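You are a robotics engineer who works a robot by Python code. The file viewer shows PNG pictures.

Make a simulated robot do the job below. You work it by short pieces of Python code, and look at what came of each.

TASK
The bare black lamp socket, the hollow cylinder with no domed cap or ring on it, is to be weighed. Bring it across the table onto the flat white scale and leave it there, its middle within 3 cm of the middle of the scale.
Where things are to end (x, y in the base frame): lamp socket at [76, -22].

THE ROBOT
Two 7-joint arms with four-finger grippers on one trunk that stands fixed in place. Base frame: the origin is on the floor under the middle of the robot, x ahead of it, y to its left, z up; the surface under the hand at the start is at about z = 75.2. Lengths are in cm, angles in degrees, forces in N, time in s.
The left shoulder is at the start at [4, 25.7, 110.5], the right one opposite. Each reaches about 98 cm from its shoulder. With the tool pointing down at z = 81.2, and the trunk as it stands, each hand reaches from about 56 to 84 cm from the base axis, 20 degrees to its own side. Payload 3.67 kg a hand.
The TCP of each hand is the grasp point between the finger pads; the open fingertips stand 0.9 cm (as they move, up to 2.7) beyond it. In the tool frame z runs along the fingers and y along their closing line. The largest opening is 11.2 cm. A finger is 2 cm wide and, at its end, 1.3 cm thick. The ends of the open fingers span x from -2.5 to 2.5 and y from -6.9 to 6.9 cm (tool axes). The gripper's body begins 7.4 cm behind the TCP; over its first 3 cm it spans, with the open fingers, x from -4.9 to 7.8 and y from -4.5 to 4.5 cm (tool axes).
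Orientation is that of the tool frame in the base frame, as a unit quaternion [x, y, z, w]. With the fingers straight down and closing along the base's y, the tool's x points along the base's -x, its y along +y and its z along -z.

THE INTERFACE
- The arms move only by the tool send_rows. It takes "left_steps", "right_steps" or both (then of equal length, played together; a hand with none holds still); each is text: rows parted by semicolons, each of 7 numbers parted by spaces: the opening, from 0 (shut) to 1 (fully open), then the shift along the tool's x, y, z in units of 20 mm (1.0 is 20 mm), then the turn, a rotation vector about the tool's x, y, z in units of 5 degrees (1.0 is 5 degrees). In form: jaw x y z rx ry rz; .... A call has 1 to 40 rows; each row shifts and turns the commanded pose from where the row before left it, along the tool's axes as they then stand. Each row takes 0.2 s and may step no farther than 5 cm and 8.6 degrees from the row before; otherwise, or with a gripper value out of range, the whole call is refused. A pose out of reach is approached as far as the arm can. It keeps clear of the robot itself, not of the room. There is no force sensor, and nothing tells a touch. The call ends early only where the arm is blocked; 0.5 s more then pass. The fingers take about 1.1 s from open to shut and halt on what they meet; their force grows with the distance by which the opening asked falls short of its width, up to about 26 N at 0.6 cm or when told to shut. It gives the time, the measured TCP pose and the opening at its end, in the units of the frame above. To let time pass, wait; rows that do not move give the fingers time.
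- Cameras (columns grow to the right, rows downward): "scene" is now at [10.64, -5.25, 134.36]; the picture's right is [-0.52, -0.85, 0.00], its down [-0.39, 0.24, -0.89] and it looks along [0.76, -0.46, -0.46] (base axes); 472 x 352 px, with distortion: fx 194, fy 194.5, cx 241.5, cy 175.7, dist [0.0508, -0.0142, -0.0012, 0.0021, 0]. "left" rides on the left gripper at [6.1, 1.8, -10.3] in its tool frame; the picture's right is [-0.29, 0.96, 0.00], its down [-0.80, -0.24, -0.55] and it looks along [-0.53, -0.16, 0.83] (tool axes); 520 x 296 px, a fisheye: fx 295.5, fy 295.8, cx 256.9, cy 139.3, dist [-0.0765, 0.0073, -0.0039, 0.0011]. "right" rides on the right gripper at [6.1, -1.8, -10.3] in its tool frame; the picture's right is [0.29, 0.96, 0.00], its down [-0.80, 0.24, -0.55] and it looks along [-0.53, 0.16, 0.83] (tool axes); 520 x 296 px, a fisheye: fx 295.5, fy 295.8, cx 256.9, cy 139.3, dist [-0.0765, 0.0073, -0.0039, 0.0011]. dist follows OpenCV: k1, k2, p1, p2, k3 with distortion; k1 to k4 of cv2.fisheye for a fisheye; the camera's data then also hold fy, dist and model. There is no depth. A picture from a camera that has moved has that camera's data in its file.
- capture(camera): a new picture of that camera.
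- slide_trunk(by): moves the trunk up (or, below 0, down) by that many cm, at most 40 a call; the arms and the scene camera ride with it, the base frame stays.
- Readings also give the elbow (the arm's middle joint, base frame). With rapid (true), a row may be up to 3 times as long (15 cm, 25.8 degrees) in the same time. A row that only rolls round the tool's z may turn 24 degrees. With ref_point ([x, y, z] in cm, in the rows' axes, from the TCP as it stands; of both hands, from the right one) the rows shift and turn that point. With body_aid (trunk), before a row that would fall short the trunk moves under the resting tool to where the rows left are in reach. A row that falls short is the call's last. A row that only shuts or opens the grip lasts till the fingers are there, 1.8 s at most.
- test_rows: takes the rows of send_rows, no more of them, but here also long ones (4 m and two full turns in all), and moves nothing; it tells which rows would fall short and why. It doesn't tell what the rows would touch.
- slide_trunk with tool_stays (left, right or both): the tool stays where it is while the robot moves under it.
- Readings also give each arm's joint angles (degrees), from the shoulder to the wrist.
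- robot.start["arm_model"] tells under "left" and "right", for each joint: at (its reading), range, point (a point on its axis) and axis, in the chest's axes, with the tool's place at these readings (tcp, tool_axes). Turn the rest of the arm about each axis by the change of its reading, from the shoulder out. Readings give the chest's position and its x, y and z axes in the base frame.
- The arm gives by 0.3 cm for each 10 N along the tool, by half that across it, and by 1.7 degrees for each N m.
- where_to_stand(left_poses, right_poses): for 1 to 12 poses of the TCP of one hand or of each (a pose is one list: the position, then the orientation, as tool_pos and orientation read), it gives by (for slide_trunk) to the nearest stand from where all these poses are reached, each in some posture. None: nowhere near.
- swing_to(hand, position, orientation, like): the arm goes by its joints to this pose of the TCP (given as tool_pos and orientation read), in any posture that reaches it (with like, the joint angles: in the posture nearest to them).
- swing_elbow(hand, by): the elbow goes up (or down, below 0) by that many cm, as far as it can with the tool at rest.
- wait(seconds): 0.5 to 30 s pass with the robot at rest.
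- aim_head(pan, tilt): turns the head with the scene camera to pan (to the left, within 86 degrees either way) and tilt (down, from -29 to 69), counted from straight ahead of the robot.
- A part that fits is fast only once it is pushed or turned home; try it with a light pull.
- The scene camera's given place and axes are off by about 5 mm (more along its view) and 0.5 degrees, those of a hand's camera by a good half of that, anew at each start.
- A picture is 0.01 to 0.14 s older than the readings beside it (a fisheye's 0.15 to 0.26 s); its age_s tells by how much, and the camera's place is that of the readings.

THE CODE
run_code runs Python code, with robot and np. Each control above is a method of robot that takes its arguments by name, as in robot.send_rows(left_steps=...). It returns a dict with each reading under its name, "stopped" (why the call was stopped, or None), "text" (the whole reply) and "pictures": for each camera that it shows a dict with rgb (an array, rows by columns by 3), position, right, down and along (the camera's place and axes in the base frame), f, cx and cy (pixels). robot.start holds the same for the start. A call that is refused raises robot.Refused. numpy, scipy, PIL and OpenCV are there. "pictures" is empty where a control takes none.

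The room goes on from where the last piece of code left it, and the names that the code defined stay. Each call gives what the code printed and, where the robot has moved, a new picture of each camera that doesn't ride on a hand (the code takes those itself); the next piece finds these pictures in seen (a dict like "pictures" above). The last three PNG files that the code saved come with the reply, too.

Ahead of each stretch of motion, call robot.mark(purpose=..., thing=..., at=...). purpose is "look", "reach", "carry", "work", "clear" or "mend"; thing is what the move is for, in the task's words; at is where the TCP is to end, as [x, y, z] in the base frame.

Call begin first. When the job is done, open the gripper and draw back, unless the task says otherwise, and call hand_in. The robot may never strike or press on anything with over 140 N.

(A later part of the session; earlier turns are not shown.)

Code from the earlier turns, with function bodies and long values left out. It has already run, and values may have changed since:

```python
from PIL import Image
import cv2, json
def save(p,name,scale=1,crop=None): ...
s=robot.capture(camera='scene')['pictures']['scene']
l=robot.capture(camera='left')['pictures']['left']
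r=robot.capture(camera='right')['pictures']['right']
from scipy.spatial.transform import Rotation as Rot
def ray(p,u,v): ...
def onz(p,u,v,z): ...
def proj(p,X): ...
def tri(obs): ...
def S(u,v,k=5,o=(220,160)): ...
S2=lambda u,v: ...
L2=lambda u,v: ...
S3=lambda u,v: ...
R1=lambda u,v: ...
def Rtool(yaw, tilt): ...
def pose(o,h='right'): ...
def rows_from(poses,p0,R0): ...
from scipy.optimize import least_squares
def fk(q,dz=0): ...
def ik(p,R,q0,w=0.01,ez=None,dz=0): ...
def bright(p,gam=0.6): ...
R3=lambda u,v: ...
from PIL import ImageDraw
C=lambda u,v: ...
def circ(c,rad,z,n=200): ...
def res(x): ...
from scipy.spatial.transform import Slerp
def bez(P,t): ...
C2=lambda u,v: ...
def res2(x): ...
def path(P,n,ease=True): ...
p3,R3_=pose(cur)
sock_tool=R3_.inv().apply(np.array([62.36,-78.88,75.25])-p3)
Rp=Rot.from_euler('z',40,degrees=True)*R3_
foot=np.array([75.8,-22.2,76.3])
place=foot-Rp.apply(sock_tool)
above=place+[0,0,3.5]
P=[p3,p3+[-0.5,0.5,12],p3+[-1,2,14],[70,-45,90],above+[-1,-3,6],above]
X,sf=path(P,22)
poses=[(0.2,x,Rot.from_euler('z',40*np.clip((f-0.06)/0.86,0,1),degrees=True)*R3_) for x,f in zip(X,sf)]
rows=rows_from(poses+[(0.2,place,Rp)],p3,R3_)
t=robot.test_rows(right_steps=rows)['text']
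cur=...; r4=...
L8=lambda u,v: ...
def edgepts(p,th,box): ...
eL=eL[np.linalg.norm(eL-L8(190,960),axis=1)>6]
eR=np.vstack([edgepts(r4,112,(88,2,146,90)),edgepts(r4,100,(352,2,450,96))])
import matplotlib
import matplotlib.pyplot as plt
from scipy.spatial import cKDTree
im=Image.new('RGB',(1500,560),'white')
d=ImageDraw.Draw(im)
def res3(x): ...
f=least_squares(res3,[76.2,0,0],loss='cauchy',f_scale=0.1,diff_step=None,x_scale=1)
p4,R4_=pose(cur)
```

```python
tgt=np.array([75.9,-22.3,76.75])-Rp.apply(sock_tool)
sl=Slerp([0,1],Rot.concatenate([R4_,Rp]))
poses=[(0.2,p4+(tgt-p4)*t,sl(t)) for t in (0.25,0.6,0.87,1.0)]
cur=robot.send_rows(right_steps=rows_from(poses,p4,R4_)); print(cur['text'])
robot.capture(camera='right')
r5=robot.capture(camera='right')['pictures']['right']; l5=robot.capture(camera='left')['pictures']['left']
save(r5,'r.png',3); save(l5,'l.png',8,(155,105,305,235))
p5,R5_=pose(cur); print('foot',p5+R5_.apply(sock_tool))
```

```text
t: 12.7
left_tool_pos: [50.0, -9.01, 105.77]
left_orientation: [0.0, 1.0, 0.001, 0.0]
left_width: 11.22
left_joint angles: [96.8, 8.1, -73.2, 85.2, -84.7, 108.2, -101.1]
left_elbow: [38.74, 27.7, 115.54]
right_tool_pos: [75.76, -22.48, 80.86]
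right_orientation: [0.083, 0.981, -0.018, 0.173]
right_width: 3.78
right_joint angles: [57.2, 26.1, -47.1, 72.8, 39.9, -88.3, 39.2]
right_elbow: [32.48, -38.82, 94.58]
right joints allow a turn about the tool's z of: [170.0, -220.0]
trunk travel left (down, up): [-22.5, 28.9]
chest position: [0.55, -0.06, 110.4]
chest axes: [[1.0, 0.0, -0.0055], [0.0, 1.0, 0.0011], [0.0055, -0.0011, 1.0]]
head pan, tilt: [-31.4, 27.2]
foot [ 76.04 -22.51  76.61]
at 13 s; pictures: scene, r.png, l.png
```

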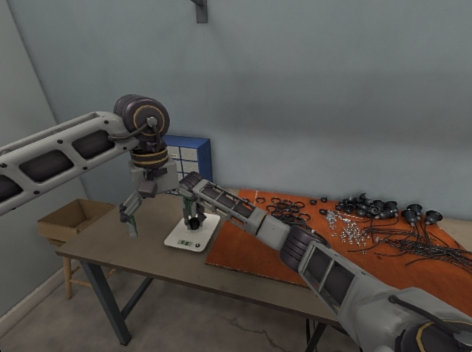

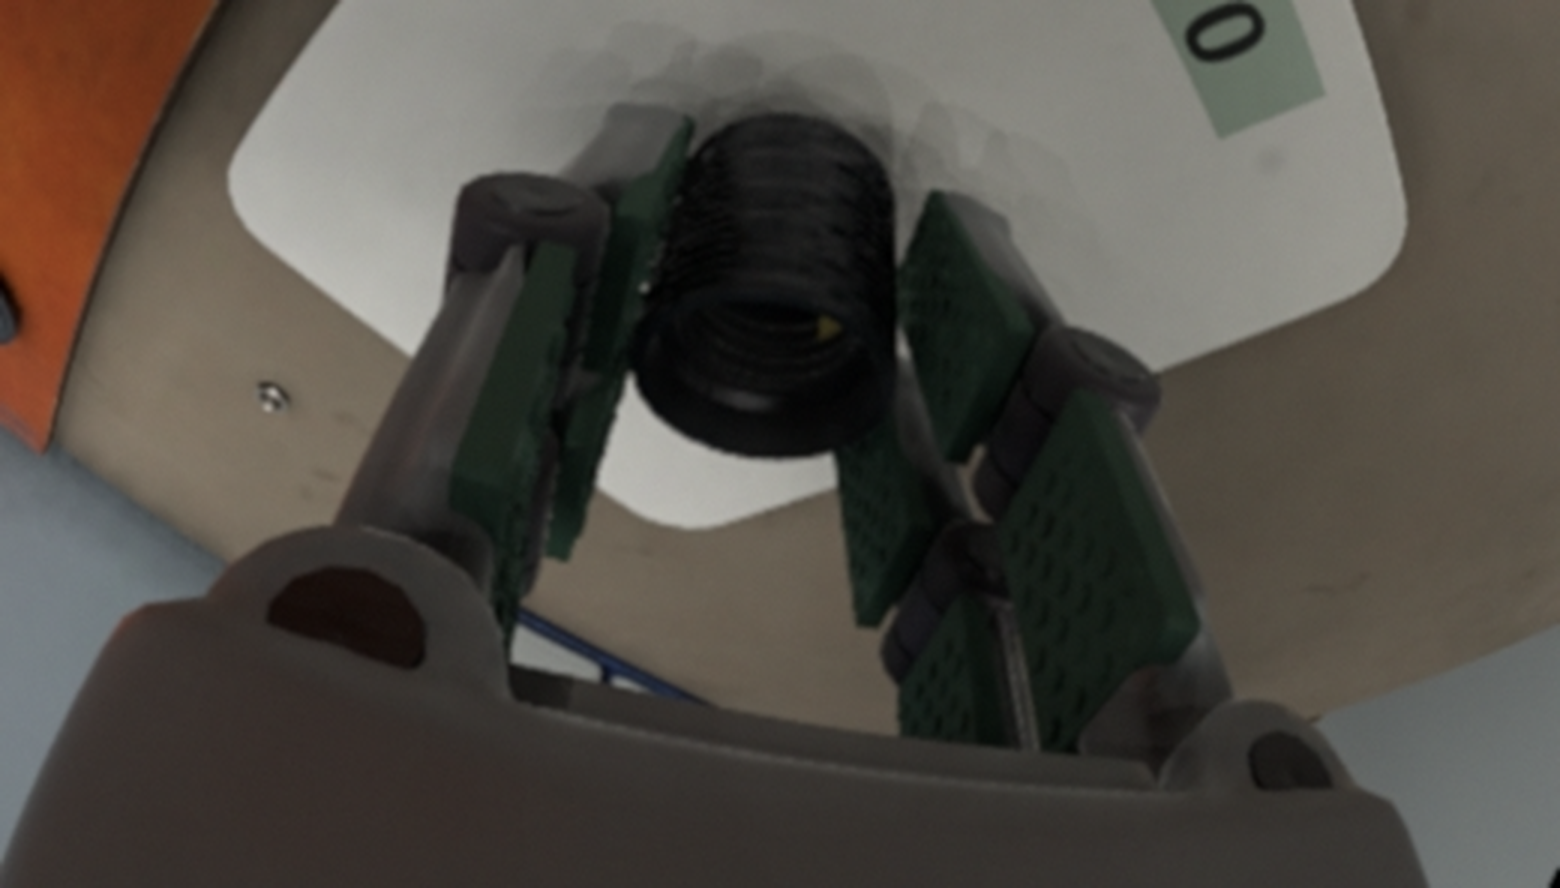

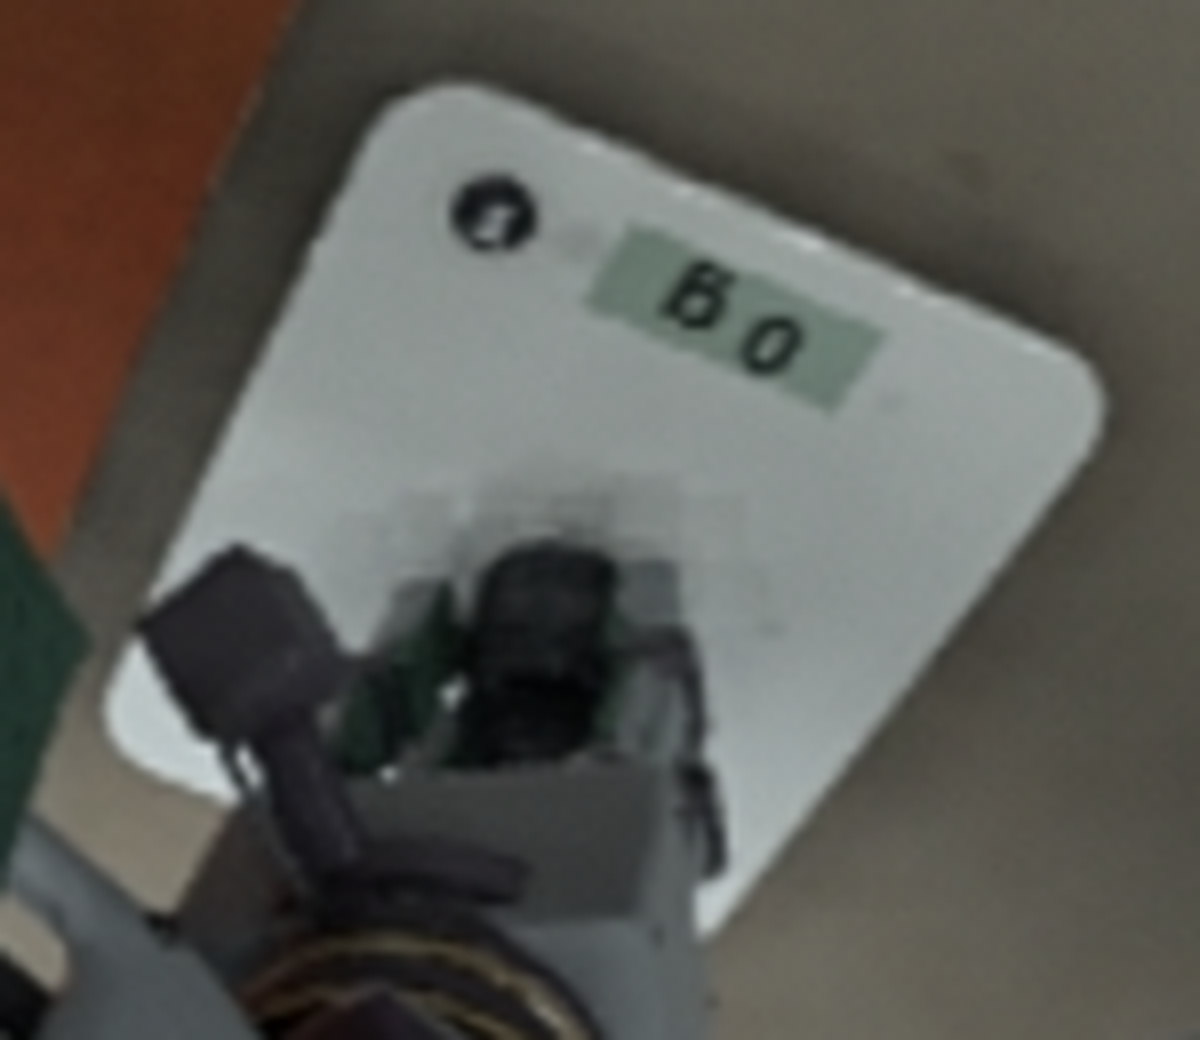

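```python
print('disp',tri([(r4,*R3(1146,39)),(r5,*R3(1223,140))]))
print('spot',tri([(r4,*R3(1195,55)),(r5,*R3(1271,159))]))
print('screw',tri([(r4,*R3(299,330)),(r5,*R3(272,397))]))
print('matc',tri([(r4,*R3(66,410)),(r5,*R3(45,453))]))
e5=np.vstack([edgepts(r5,112,(70,2,134,116)),edgepts(r5,100,(390,2,475,122)),edgepts(r5,112,(202,160,275,180))])
def dist_to(A,B):
    dd,ii=cKDTree(A).query(B,k=2)
    t=A[ii[:,1]]-A[ii[:,0]];t/=np.linalg.norm(t,axis=1)[:,None]+1e-9;w=B-A[ii[:,0]]
    return np.abs(t[:,0]*w[:,1]-t[:,1]*w[:,0])
for z in np.arange(75,76.8,0.2):
    A=np.array([onz(r5,*q,z) for q in e5])[:,:2];B=np.array([onz(r4,*q,z) for q in eR])[:,:2];Lq=np.array([onz(l,*q,z) for q in eL])[:,:2]
    f1=least_squares(lambda x:dist_to(A,B+x),[0.01,0.01],loss='cauchy',f_scale=0.05)
    f2=least_squares(lambda x:dist_to(Lq+x,A),[0.01,0.4],loss='cauchy',f_scale=0.05)
    print(round(z,1),np.median(dist_to(A,B)).round(3),f1.x,round(f1.cost,3),f2.x,round(f2.cost,3))
# the socket's foot as the left camera sees it
foot5=p5+R5_.apply(sock_tool)
print(onz(l5,*L8(552,538),foot5[2]), foot5, foot5[:2]+1.87*(l5['position'][:2]-foot5[:2])/np.linalg.norm(l5['position'][:2]-foot5[:2]))
for z in (76.6,76.2,75.8): print(z,onz(r5,*R3(1223,140),z),onz(l5,*L8(832,416),z))
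```

```text
disp (array([ 72.93, -15.36,  75.98]), [array([-0.4,  0.3]), array([ 0.5, -0.3])])
spot (array([ 73.03, -14.13,  75.84]), [array([-0.7,  0.6]), array([ 0.9, -0.6])])
screw (array([ 86.47, -37.67,  75.36]), [array([-0.8, -0.3]), array([0.9, 0.4])])
matc (array([ 93.92, -55.78,  76.01]), [array([-0.2, -0.1]), array([0.2, 0.1])])
75.0 0.267 [0.25 0.17] 0.692 [0.18 0.18] 2.025
75.2 0.215 [0.22 0.12] 0.65 [0.17 0.25] 1.847
75.4 0.168 [0.19 0.06] 0.602 [0.01 0.49] 1.514
75.6 0.137 [0.16 0.01] 0.546 [0.24 0.48] 0.811
75.8 0.107 [ 0.14 -0.04] 0.479 [0.25 0.3 ] 0.724
76.0 0.123 [ 0.11 -0.1 ] 0.395 [-0.    0.36] 1.388
76.2 0.136 [ 0.09 -0.16] 0.281 [-0.16  0.3 ] 1.666
76.4 0.154 [ 0.06 -0.21] 0.123 [-0.32  0.26] 1.783
76.6 0.164 [ 0.02 -0.22] 0.051 [0.04 0.7 ] 2.049
[ 73.91 -22.44  76.61] [ 76.04 -22.51  76.61] [ 74.35 -21.71]
76.6 [ 72.63 -15.75  76.6 ] [ 72.46 -15.62  76.6 ]
76.2 [ 72.84 -15.51  76.2 ] [ 72.75 -15.7   76.2 ]
75.8 [ 73.06 -15.28  75.8 ] [ 73.04 -15.78  75.8 ]
at 13 s; pictures: none, as the robot has not moved
```

```python
poses=[(0.2,p5+np.array([0,0,-0.55])*t,R5_) for t in (0.6,1.0)]
cur=robot.send_rows(right_steps=rows_from(poses,p5,R5_)); print(cur['text'])
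robot.capture(camera='right')
r6=robot.capture(camera='right')['pictures']['right']; l6=robot.capture(camera='left')['pictures']['left']
save(r6,'r.png',3); save(l6,'l.png',8,(155,105,305,235))
p6,R6_=pose(cur); print('foot',p6+R6_.apply(sock_tool))
```

```text
t: 13.4
left_tool_pos: [50.02, -9.01, 105.77]
left_orientation: [0.0, 1.0, 0.001, 0.0]
left_width: 11.22
left_joint angles: [96.8, 8.1, -73.2, 85.2, -84.7, 108.2, -101.1]
left_elbow: [38.74, 27.7, 115.54]
right_tool_pos: [75.58, -22.47, 80.24]
right_orientation: [0.083, 0.981, -0.018, 0.173]
right_width: 3.78
right_joint angles: [56.8, 26.0, -47.2, 72.7, 39.6, -87.7, 39.2]
right_elbow: [32.43, -39.03, 94.48]
right joints allow a turn about the tool's z of: [170.0, -220.0]
trunk travel left (down, up): [-22.5, 28.9]
chest position: [0.56, -0.07, 110.4]
chest axes: [[1.0, 0.0, -0.0056], [0.0, 1.0, 0.0011], [0.0056, -0.0011, 1.0]]
head pan, tilt: [-31.4, 27.2]
foot [ 75.86 -22.5   75.99]
at 13 s; pictures: scene, r.png, l.png
```

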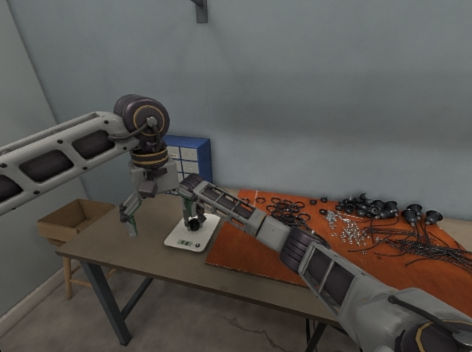

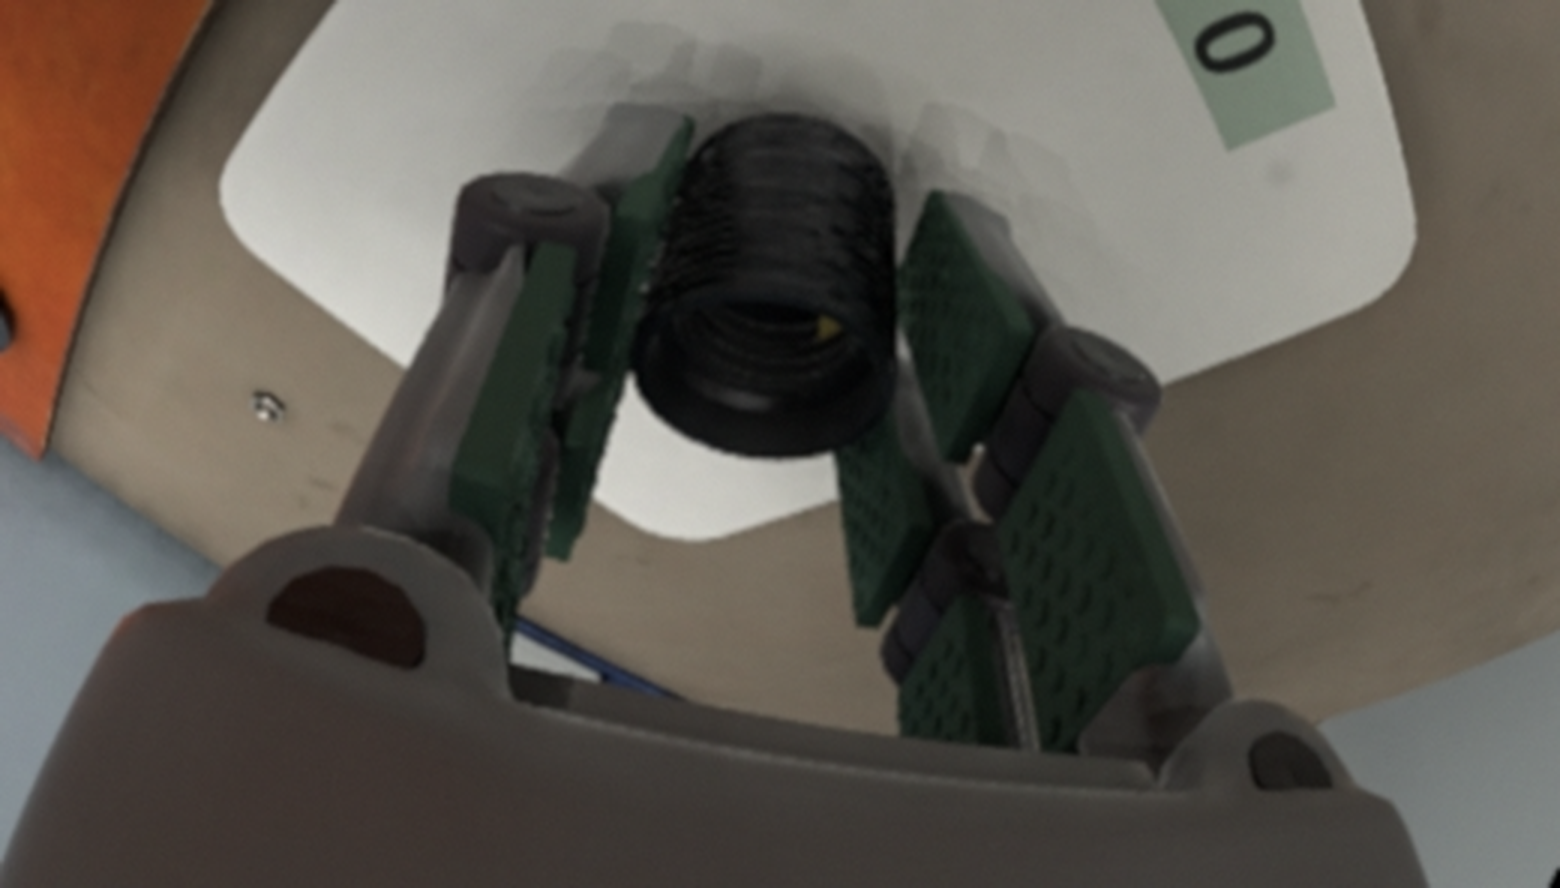

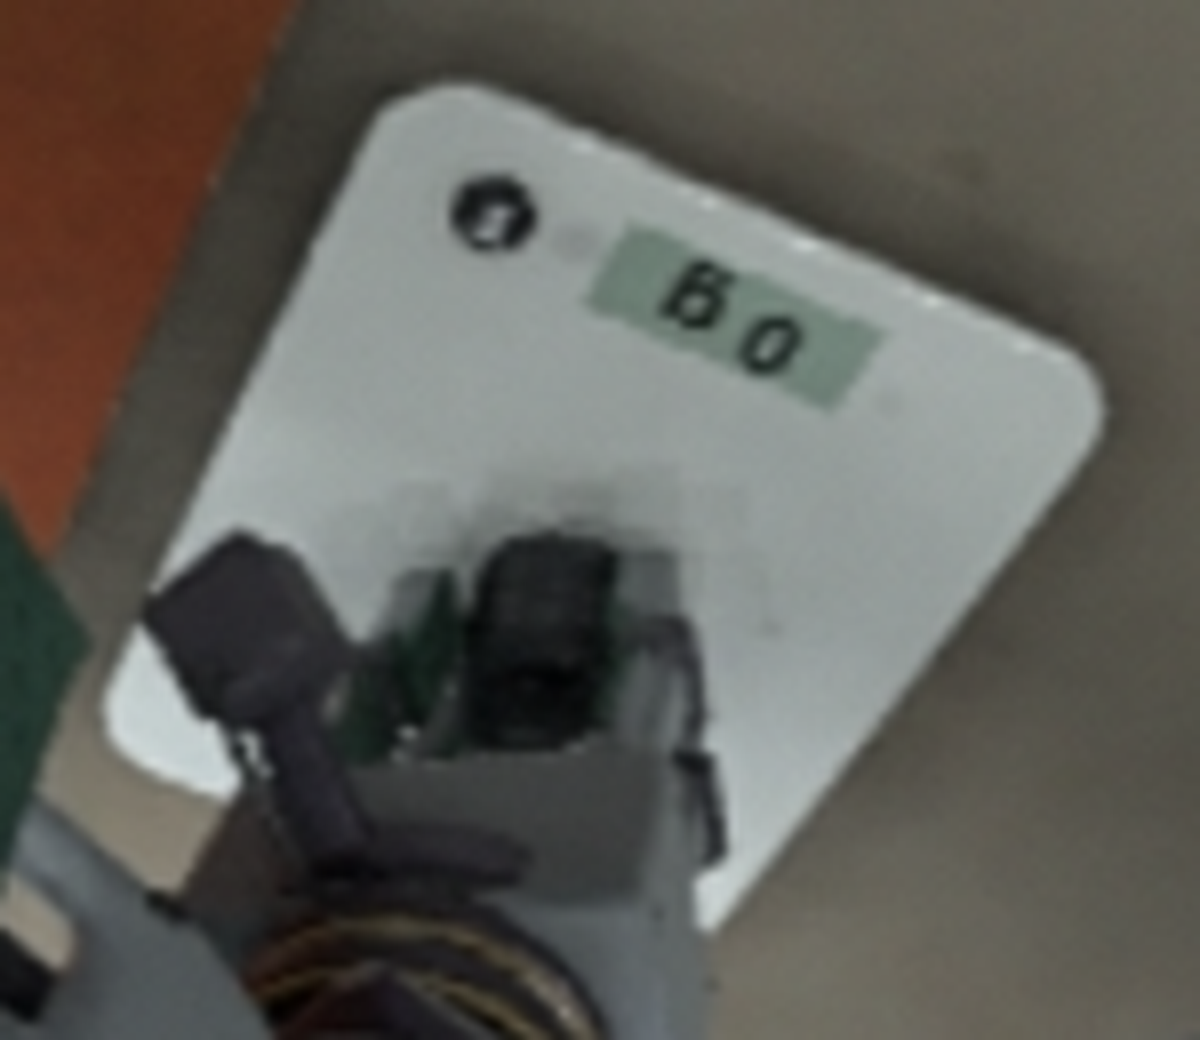

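```python
def avg(cam,n=5):
    ims=[robot.capture(camera=cam)['pictures'][cam] for _ in range(n)]
    p=dict(ims[-1]);p['rgb']=np.mean([i['rgb'] for i in ims],0);return p
r6=avg('right');l6=avg('left')
def enh(p,crop,k,lo,hi):
    a=np.asarray(p['rgb'],float).mean(2);a=np.clip((a-lo)/(hi-lo),0,1)*255
    return Image.fromarray(a.astype(np.uint8)).crop(crop).resize(((crop[2]-crop[0])*k,(crop[3]-crop[1])*k),Image.BICUBIC)
A=enh(r5,(170,0,370,95),7,60,160);B=enh(r6,(170,0,370,95),7,60,170)
im=Image.new('L',(1400,1330));im.paste(A,(0,0));im.paste(B,(0,665));im.save('e.png')
e6=np.vstack([edgepts(r6,120,(68,2,132,118)),edgepts(r6,110,(392,60,480,126)),edgepts(r6,110,(450,2,480,60)),edgepts(r6,120,(202,163,275,184))])
eL6=edgepts(l6,112,(166,110,296,226))
foot6=p6+R6_.apply(sock_tool)
outs=[]
for z in (76.0,75.6,75.2):
    X=np.array([onz(r6,*q,z) for q in e6])
    def mod(w):
        q=dict(l);Rw=Rot.from_rotvec(w[:3],degrees=True)
        for k in ('right','down','along'): q[k]=Rw.apply(l[k])
        q['position']=l['position']+l['along']*w[3]
        return q
    f=least_squares(lambda w:np.r_[dist_to(eL,proj(mod(w),X)),w[3]*0.5],[0.01,0.01,0.01,0.01],loss='cauchy',f_scale=0.3)
    q=mod(f.x);print(z,f.x,f.cost)
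    im=Image.fromarray(bright(l6,0.6)['rgb'].astype(np.uint8)).crop((205,162,245,205)).resize((480,516),Image.BICUBIC);d=ImageDraw.Draw(im)
    for zz in (foot6[2],foot6[2]+3.95):
        P=(proj(q,circ(foot6,1.86,zz))+0.5-[205,162]+[-0.2,0.3])*12
        d.line([tuple(x) for x in P],fill=(0,255,0),width=1)
    outs.append(im)
im=Image.new('RGB',(1440,516))
for i,o in enumerate(outs): im.paste(o,(480*i,0))
im.save('l.png')
```

```text
76.0 [ 0.31 -0.28 -0.09  1.65] 3.3053504864350622
75.6 [ 0.54 -0.11  0.15  0.28] 2.6407540801464187
75.2 [ 0.76  0.05  0.38 -1.08] 2.7515015519369714
at 13 s; pictures: e.png, l.png
```

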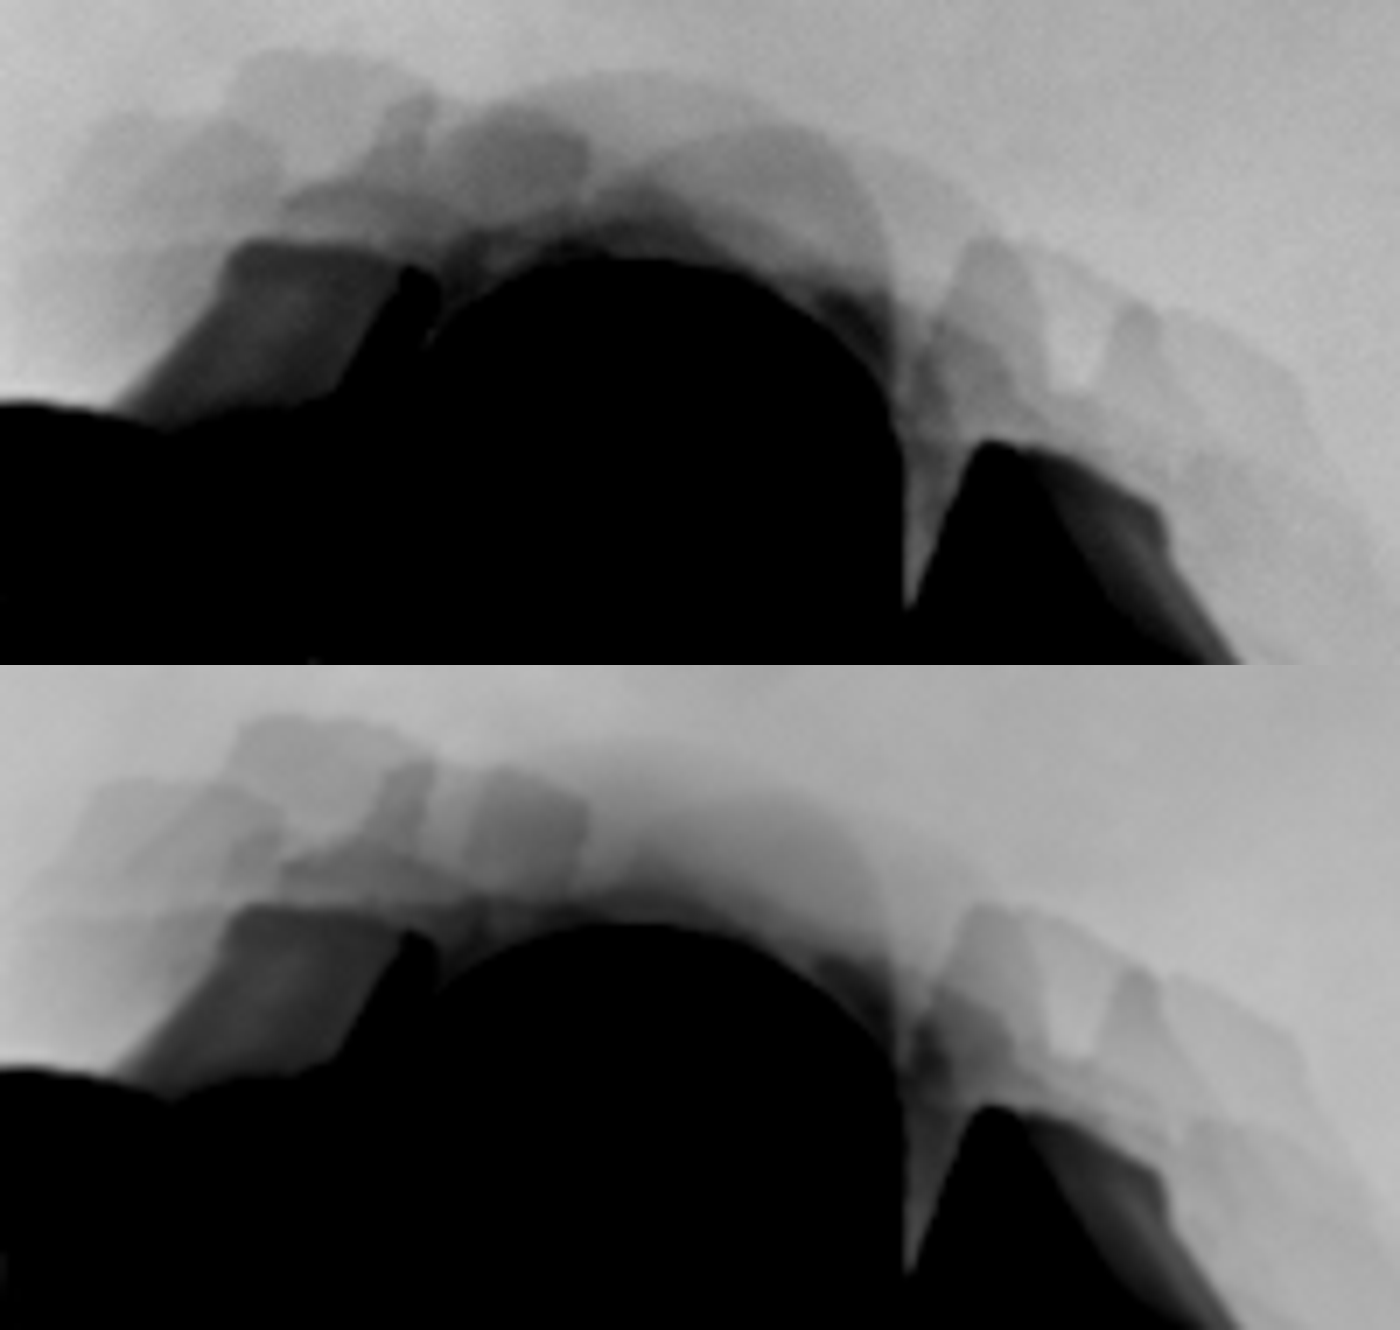

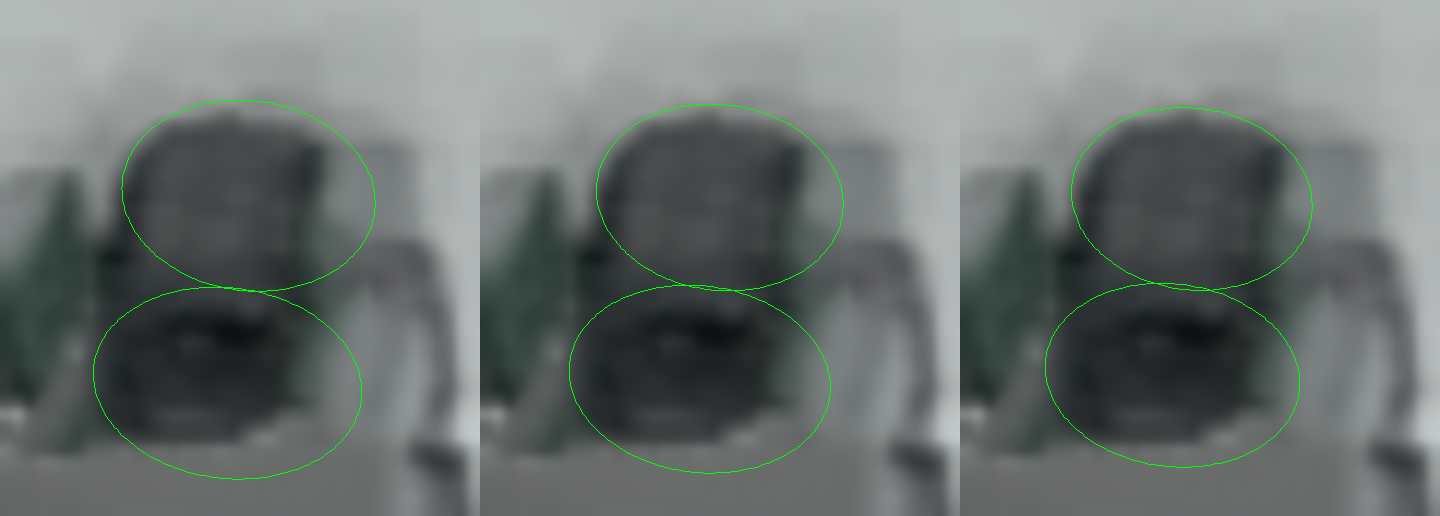

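```python
poses=[(0.2,p6+np.array([0,0,-0.55])*t,R6_) for t in (0.6,1.0)]
cur=robot.send_rows(right_steps=rows_from(poses,p6,R6_)); print(cur['text'])
r7=avg('right',3);l7=avg('left',3)
save(r7,'r.png',3); save(l7,'l.png',8,(155,105,305,235))
p7,R7_=pose(cur); print('foot',p7+R7_.apply(sock_tool))
```

```text
t: 14.0
left_tool_pos: [49.95, -9.01, 105.81]
left_orientation: [0.0, 1.0, 0.001, 0.0]
left_width: 11.22
left_joint angles: [96.8, 8.1, -73.2, 85.1, -84.7, 108.2, -101.2]
left_elbow: [38.74, 27.7, 115.54]
right_tool_pos: [75.58, -22.54, 80.05]
right_orientation: [0.084, 0.981, -0.016, 0.175]
right_width: 3.78
right_joint angles: [56.6, 26.0, -47.2, 72.7, 39.5, -87.3, 39.2]
right_elbow: [32.39, -39.14, 94.33]
right joints allow a turn about the tool's z of: [170.0, -220.0]
trunk travel left (down, up): [-22.5, 28.9]
chest position: [0.6, -0.04, 110.25]
chest axes: [[1.0, -0.0001, -0.0048], [0.0001, 1.0, 0.001], [0.0048, -0.001, 1.0]]
head pan, tilt: [-31.4, 27.2]
foot [ 75.88 -22.55  75.8 ]
at 14 s; pictures: scene, r.png, l.png
```

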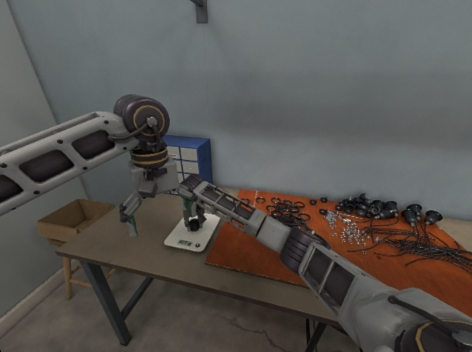

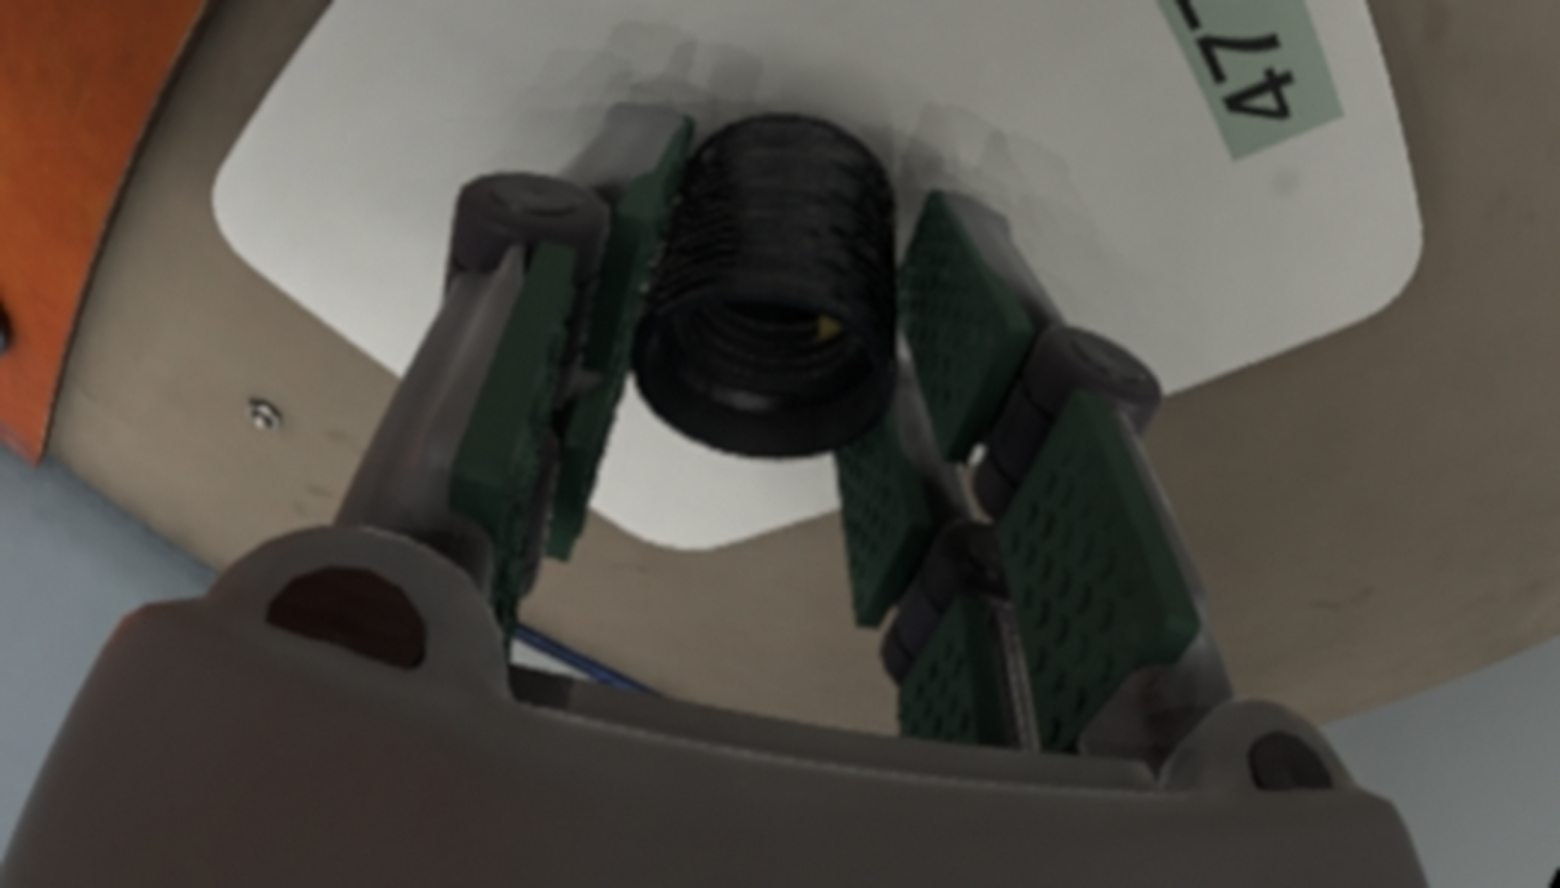

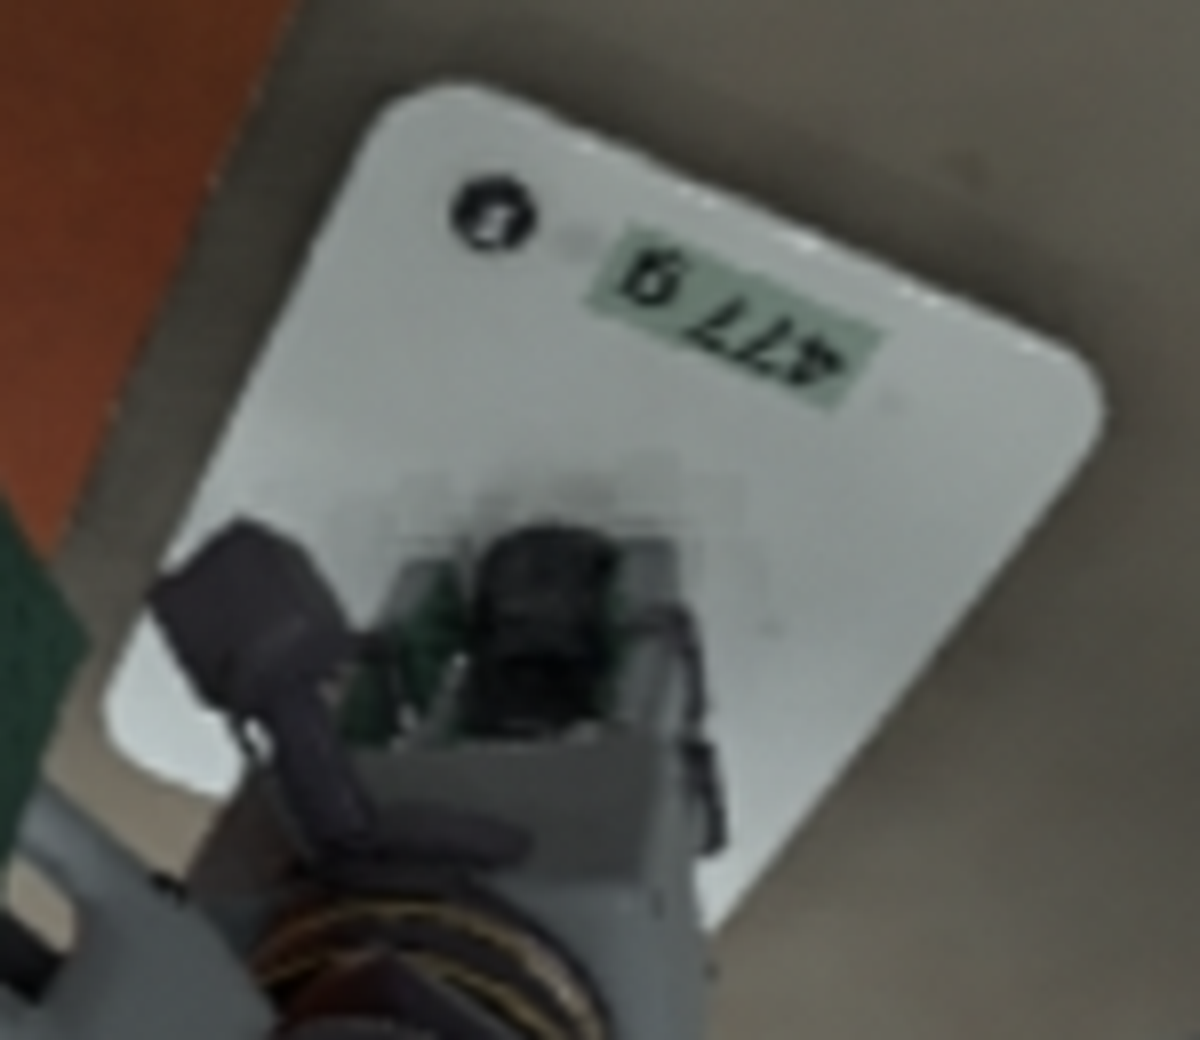

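```python
zt_=R7_.as_matrix()[:,2]
end=p7-zt_*14+[0,-4,0]
X=[bez([p7,p7-zt_*9,end],t) for t in (0.05,0.16,0.33,0.54,0.76,0.92,1.0)]
jaws=[0.7,0.75,0.85,1,1,1,1]
poses=[(0.65,p7,R7_)]+[(j,x,R7_) for j,x in zip(jaws,X)]
rows=rows_from(poses,p7,R7_)
t=robot.test_rows(right_steps=rows)['text'];print(t)
if t.startswith('every'):
    robot.mark(purpose='clear',thing='bare black lamp socket',at=[float(x) for x in end])
    cur=robot.send_rows(right_steps=rows); print(cur['text'])
    robot.capture(camera='right')
    r8=avg('right',3);l8=avg('left',3);s8=avg('scene',3)
    save(r8,'r.png',3); save(l8,'l.png',8,(155,105,305,235))
    im=Image.new('RGB',(1260,1300))
    for i,p in enumerate((s,s8)):
        im.paste(Image.fromarray(np.asarray(p['rgb']).astype(np.uint8)).crop((150,150,402,280)).resize((1260,650),Image.LANCZOS),(0,650*i))
    im.save('s.png')
```

```text
every row is in reach
t: 16.5
left_tool_pos: [50.01, -9.01, 105.77]
left_orientation: [0.0, 1.0, 0.001, 0.0]
left_width: 11.22
left_joint angles: [96.8, 8.2, -73.3, 85.2, -84.7, 108.1, -101.2]
left_elbow: [38.74, 27.7, 115.54]
right_tool_pos: [71.07, -25.66, 92.87]
right_orientation: [0.083, 0.982, -0.017, 0.171]
right_width: 11.16
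right_joint angles: [60.9, 33.2, -41.8, 86.4, 46.2, -102.1, 40.5]
right_elbow: [31.96, -43.0, 97.44]
right joints allow a turn about the tool's z of: [170.0, -220.0]
trunk travel left (down, up): [-22.5, 28.9]
chest position: [0.65, -0.07, 110.28]
chest axes: [[1.0, 0.0, -0.0053], [0.0, 1.0, 0.0013], [0.0053, -0.0013, 1.0]]
head pan, tilt: [-31.4, 27.2]
at 17 s; pictures: scene, r.png, l.png, s.png
```

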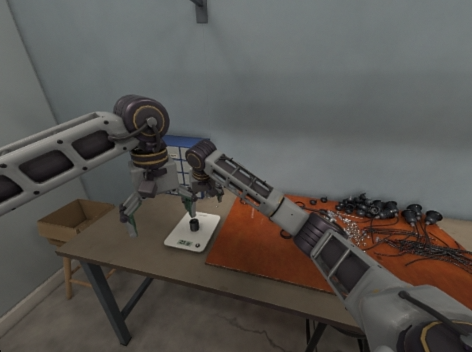

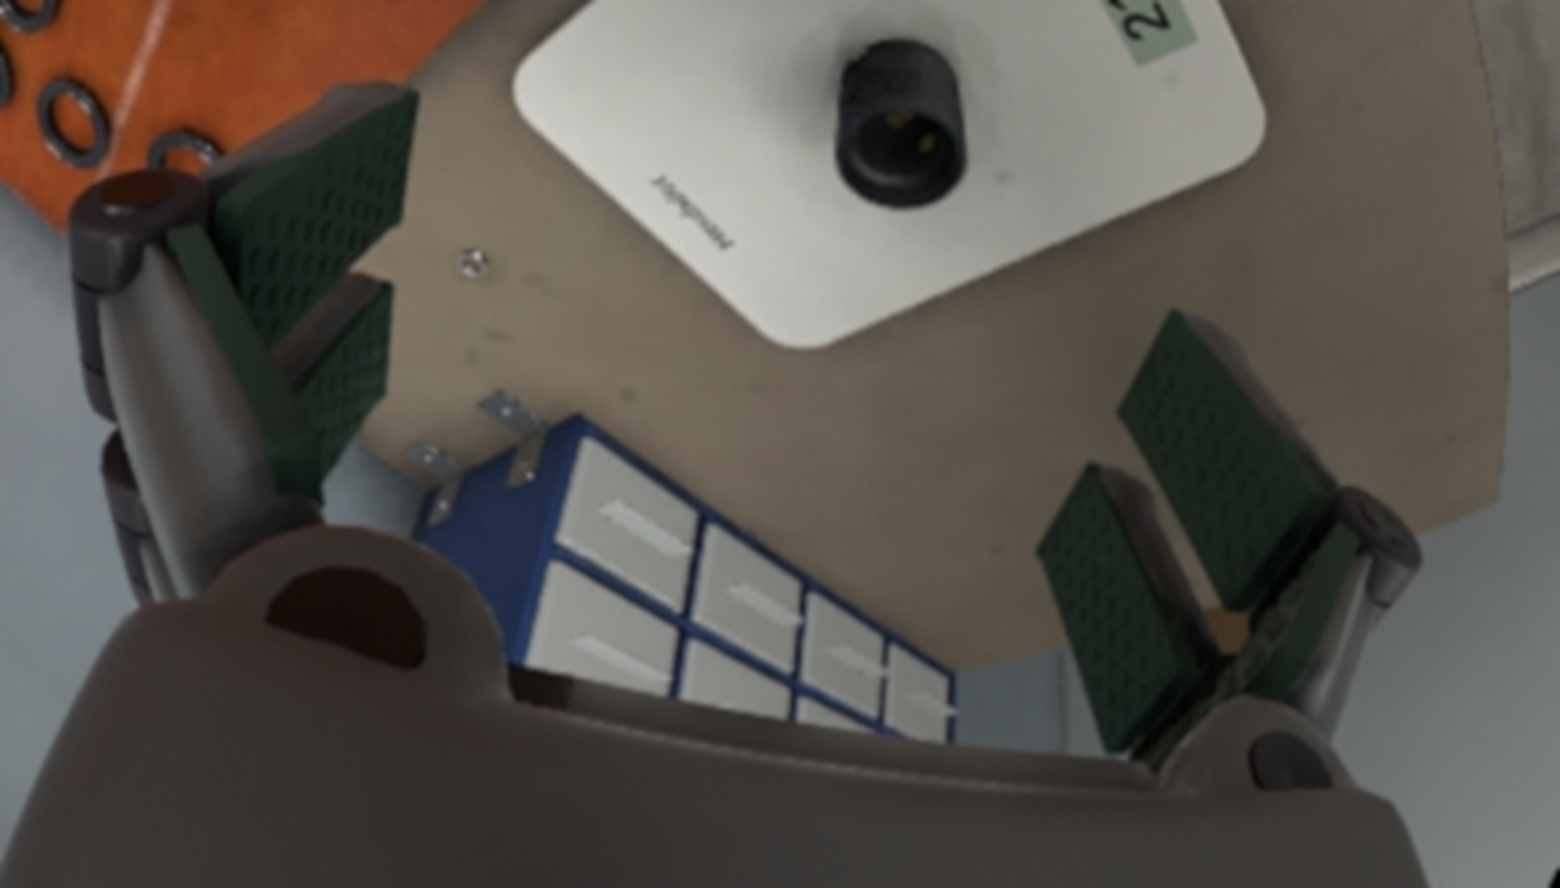

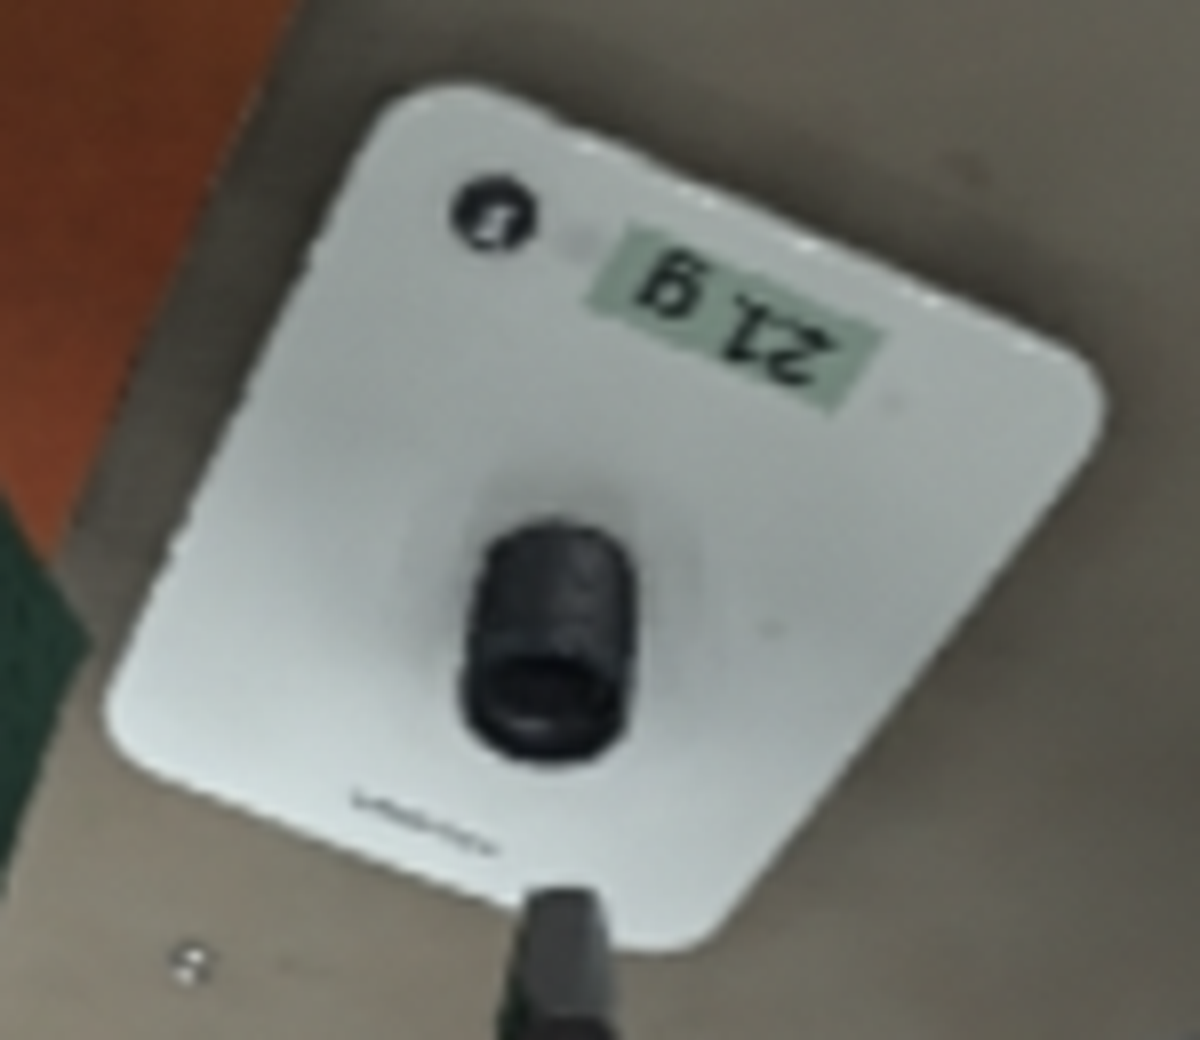

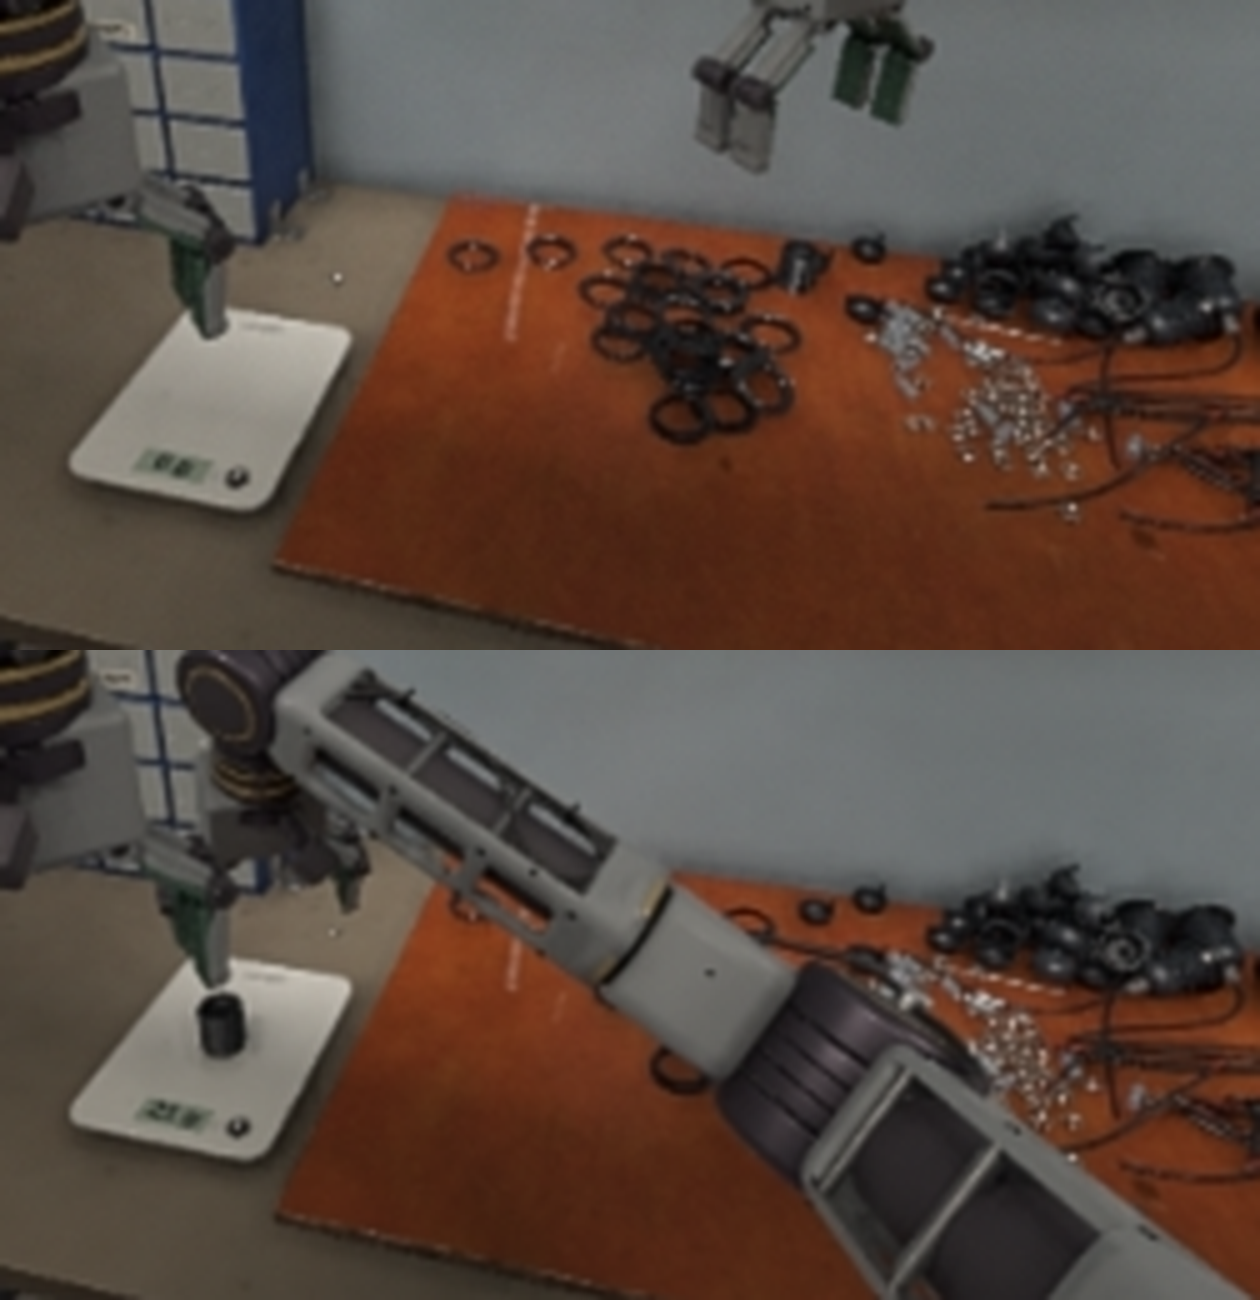

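```python
a=onz(l8,*L8(546,708),79.8); b=onz(r8,*R3(901,158),79.8)
A=np.array([onz(l,*x,75.8) for x in eL]); c=np.array(cv2.minAreaRect(A[:,:2].astype(np.float32))[0])
print(a,b,c,np.linalg.norm(a[:2]-c),np.linalg.norm(b[:2]-[76,-22]))
```

```text
[ 75.93 -23.05  79.8 ] [ 76.04 -22.87  79.8 ] [ 75.97 -23.14] 0.10261873224208783 0.8750796813836933
at 17 s; pictures: none, as the robot has not moved
```

Request:
hand_in()

```text
Handed in.
```

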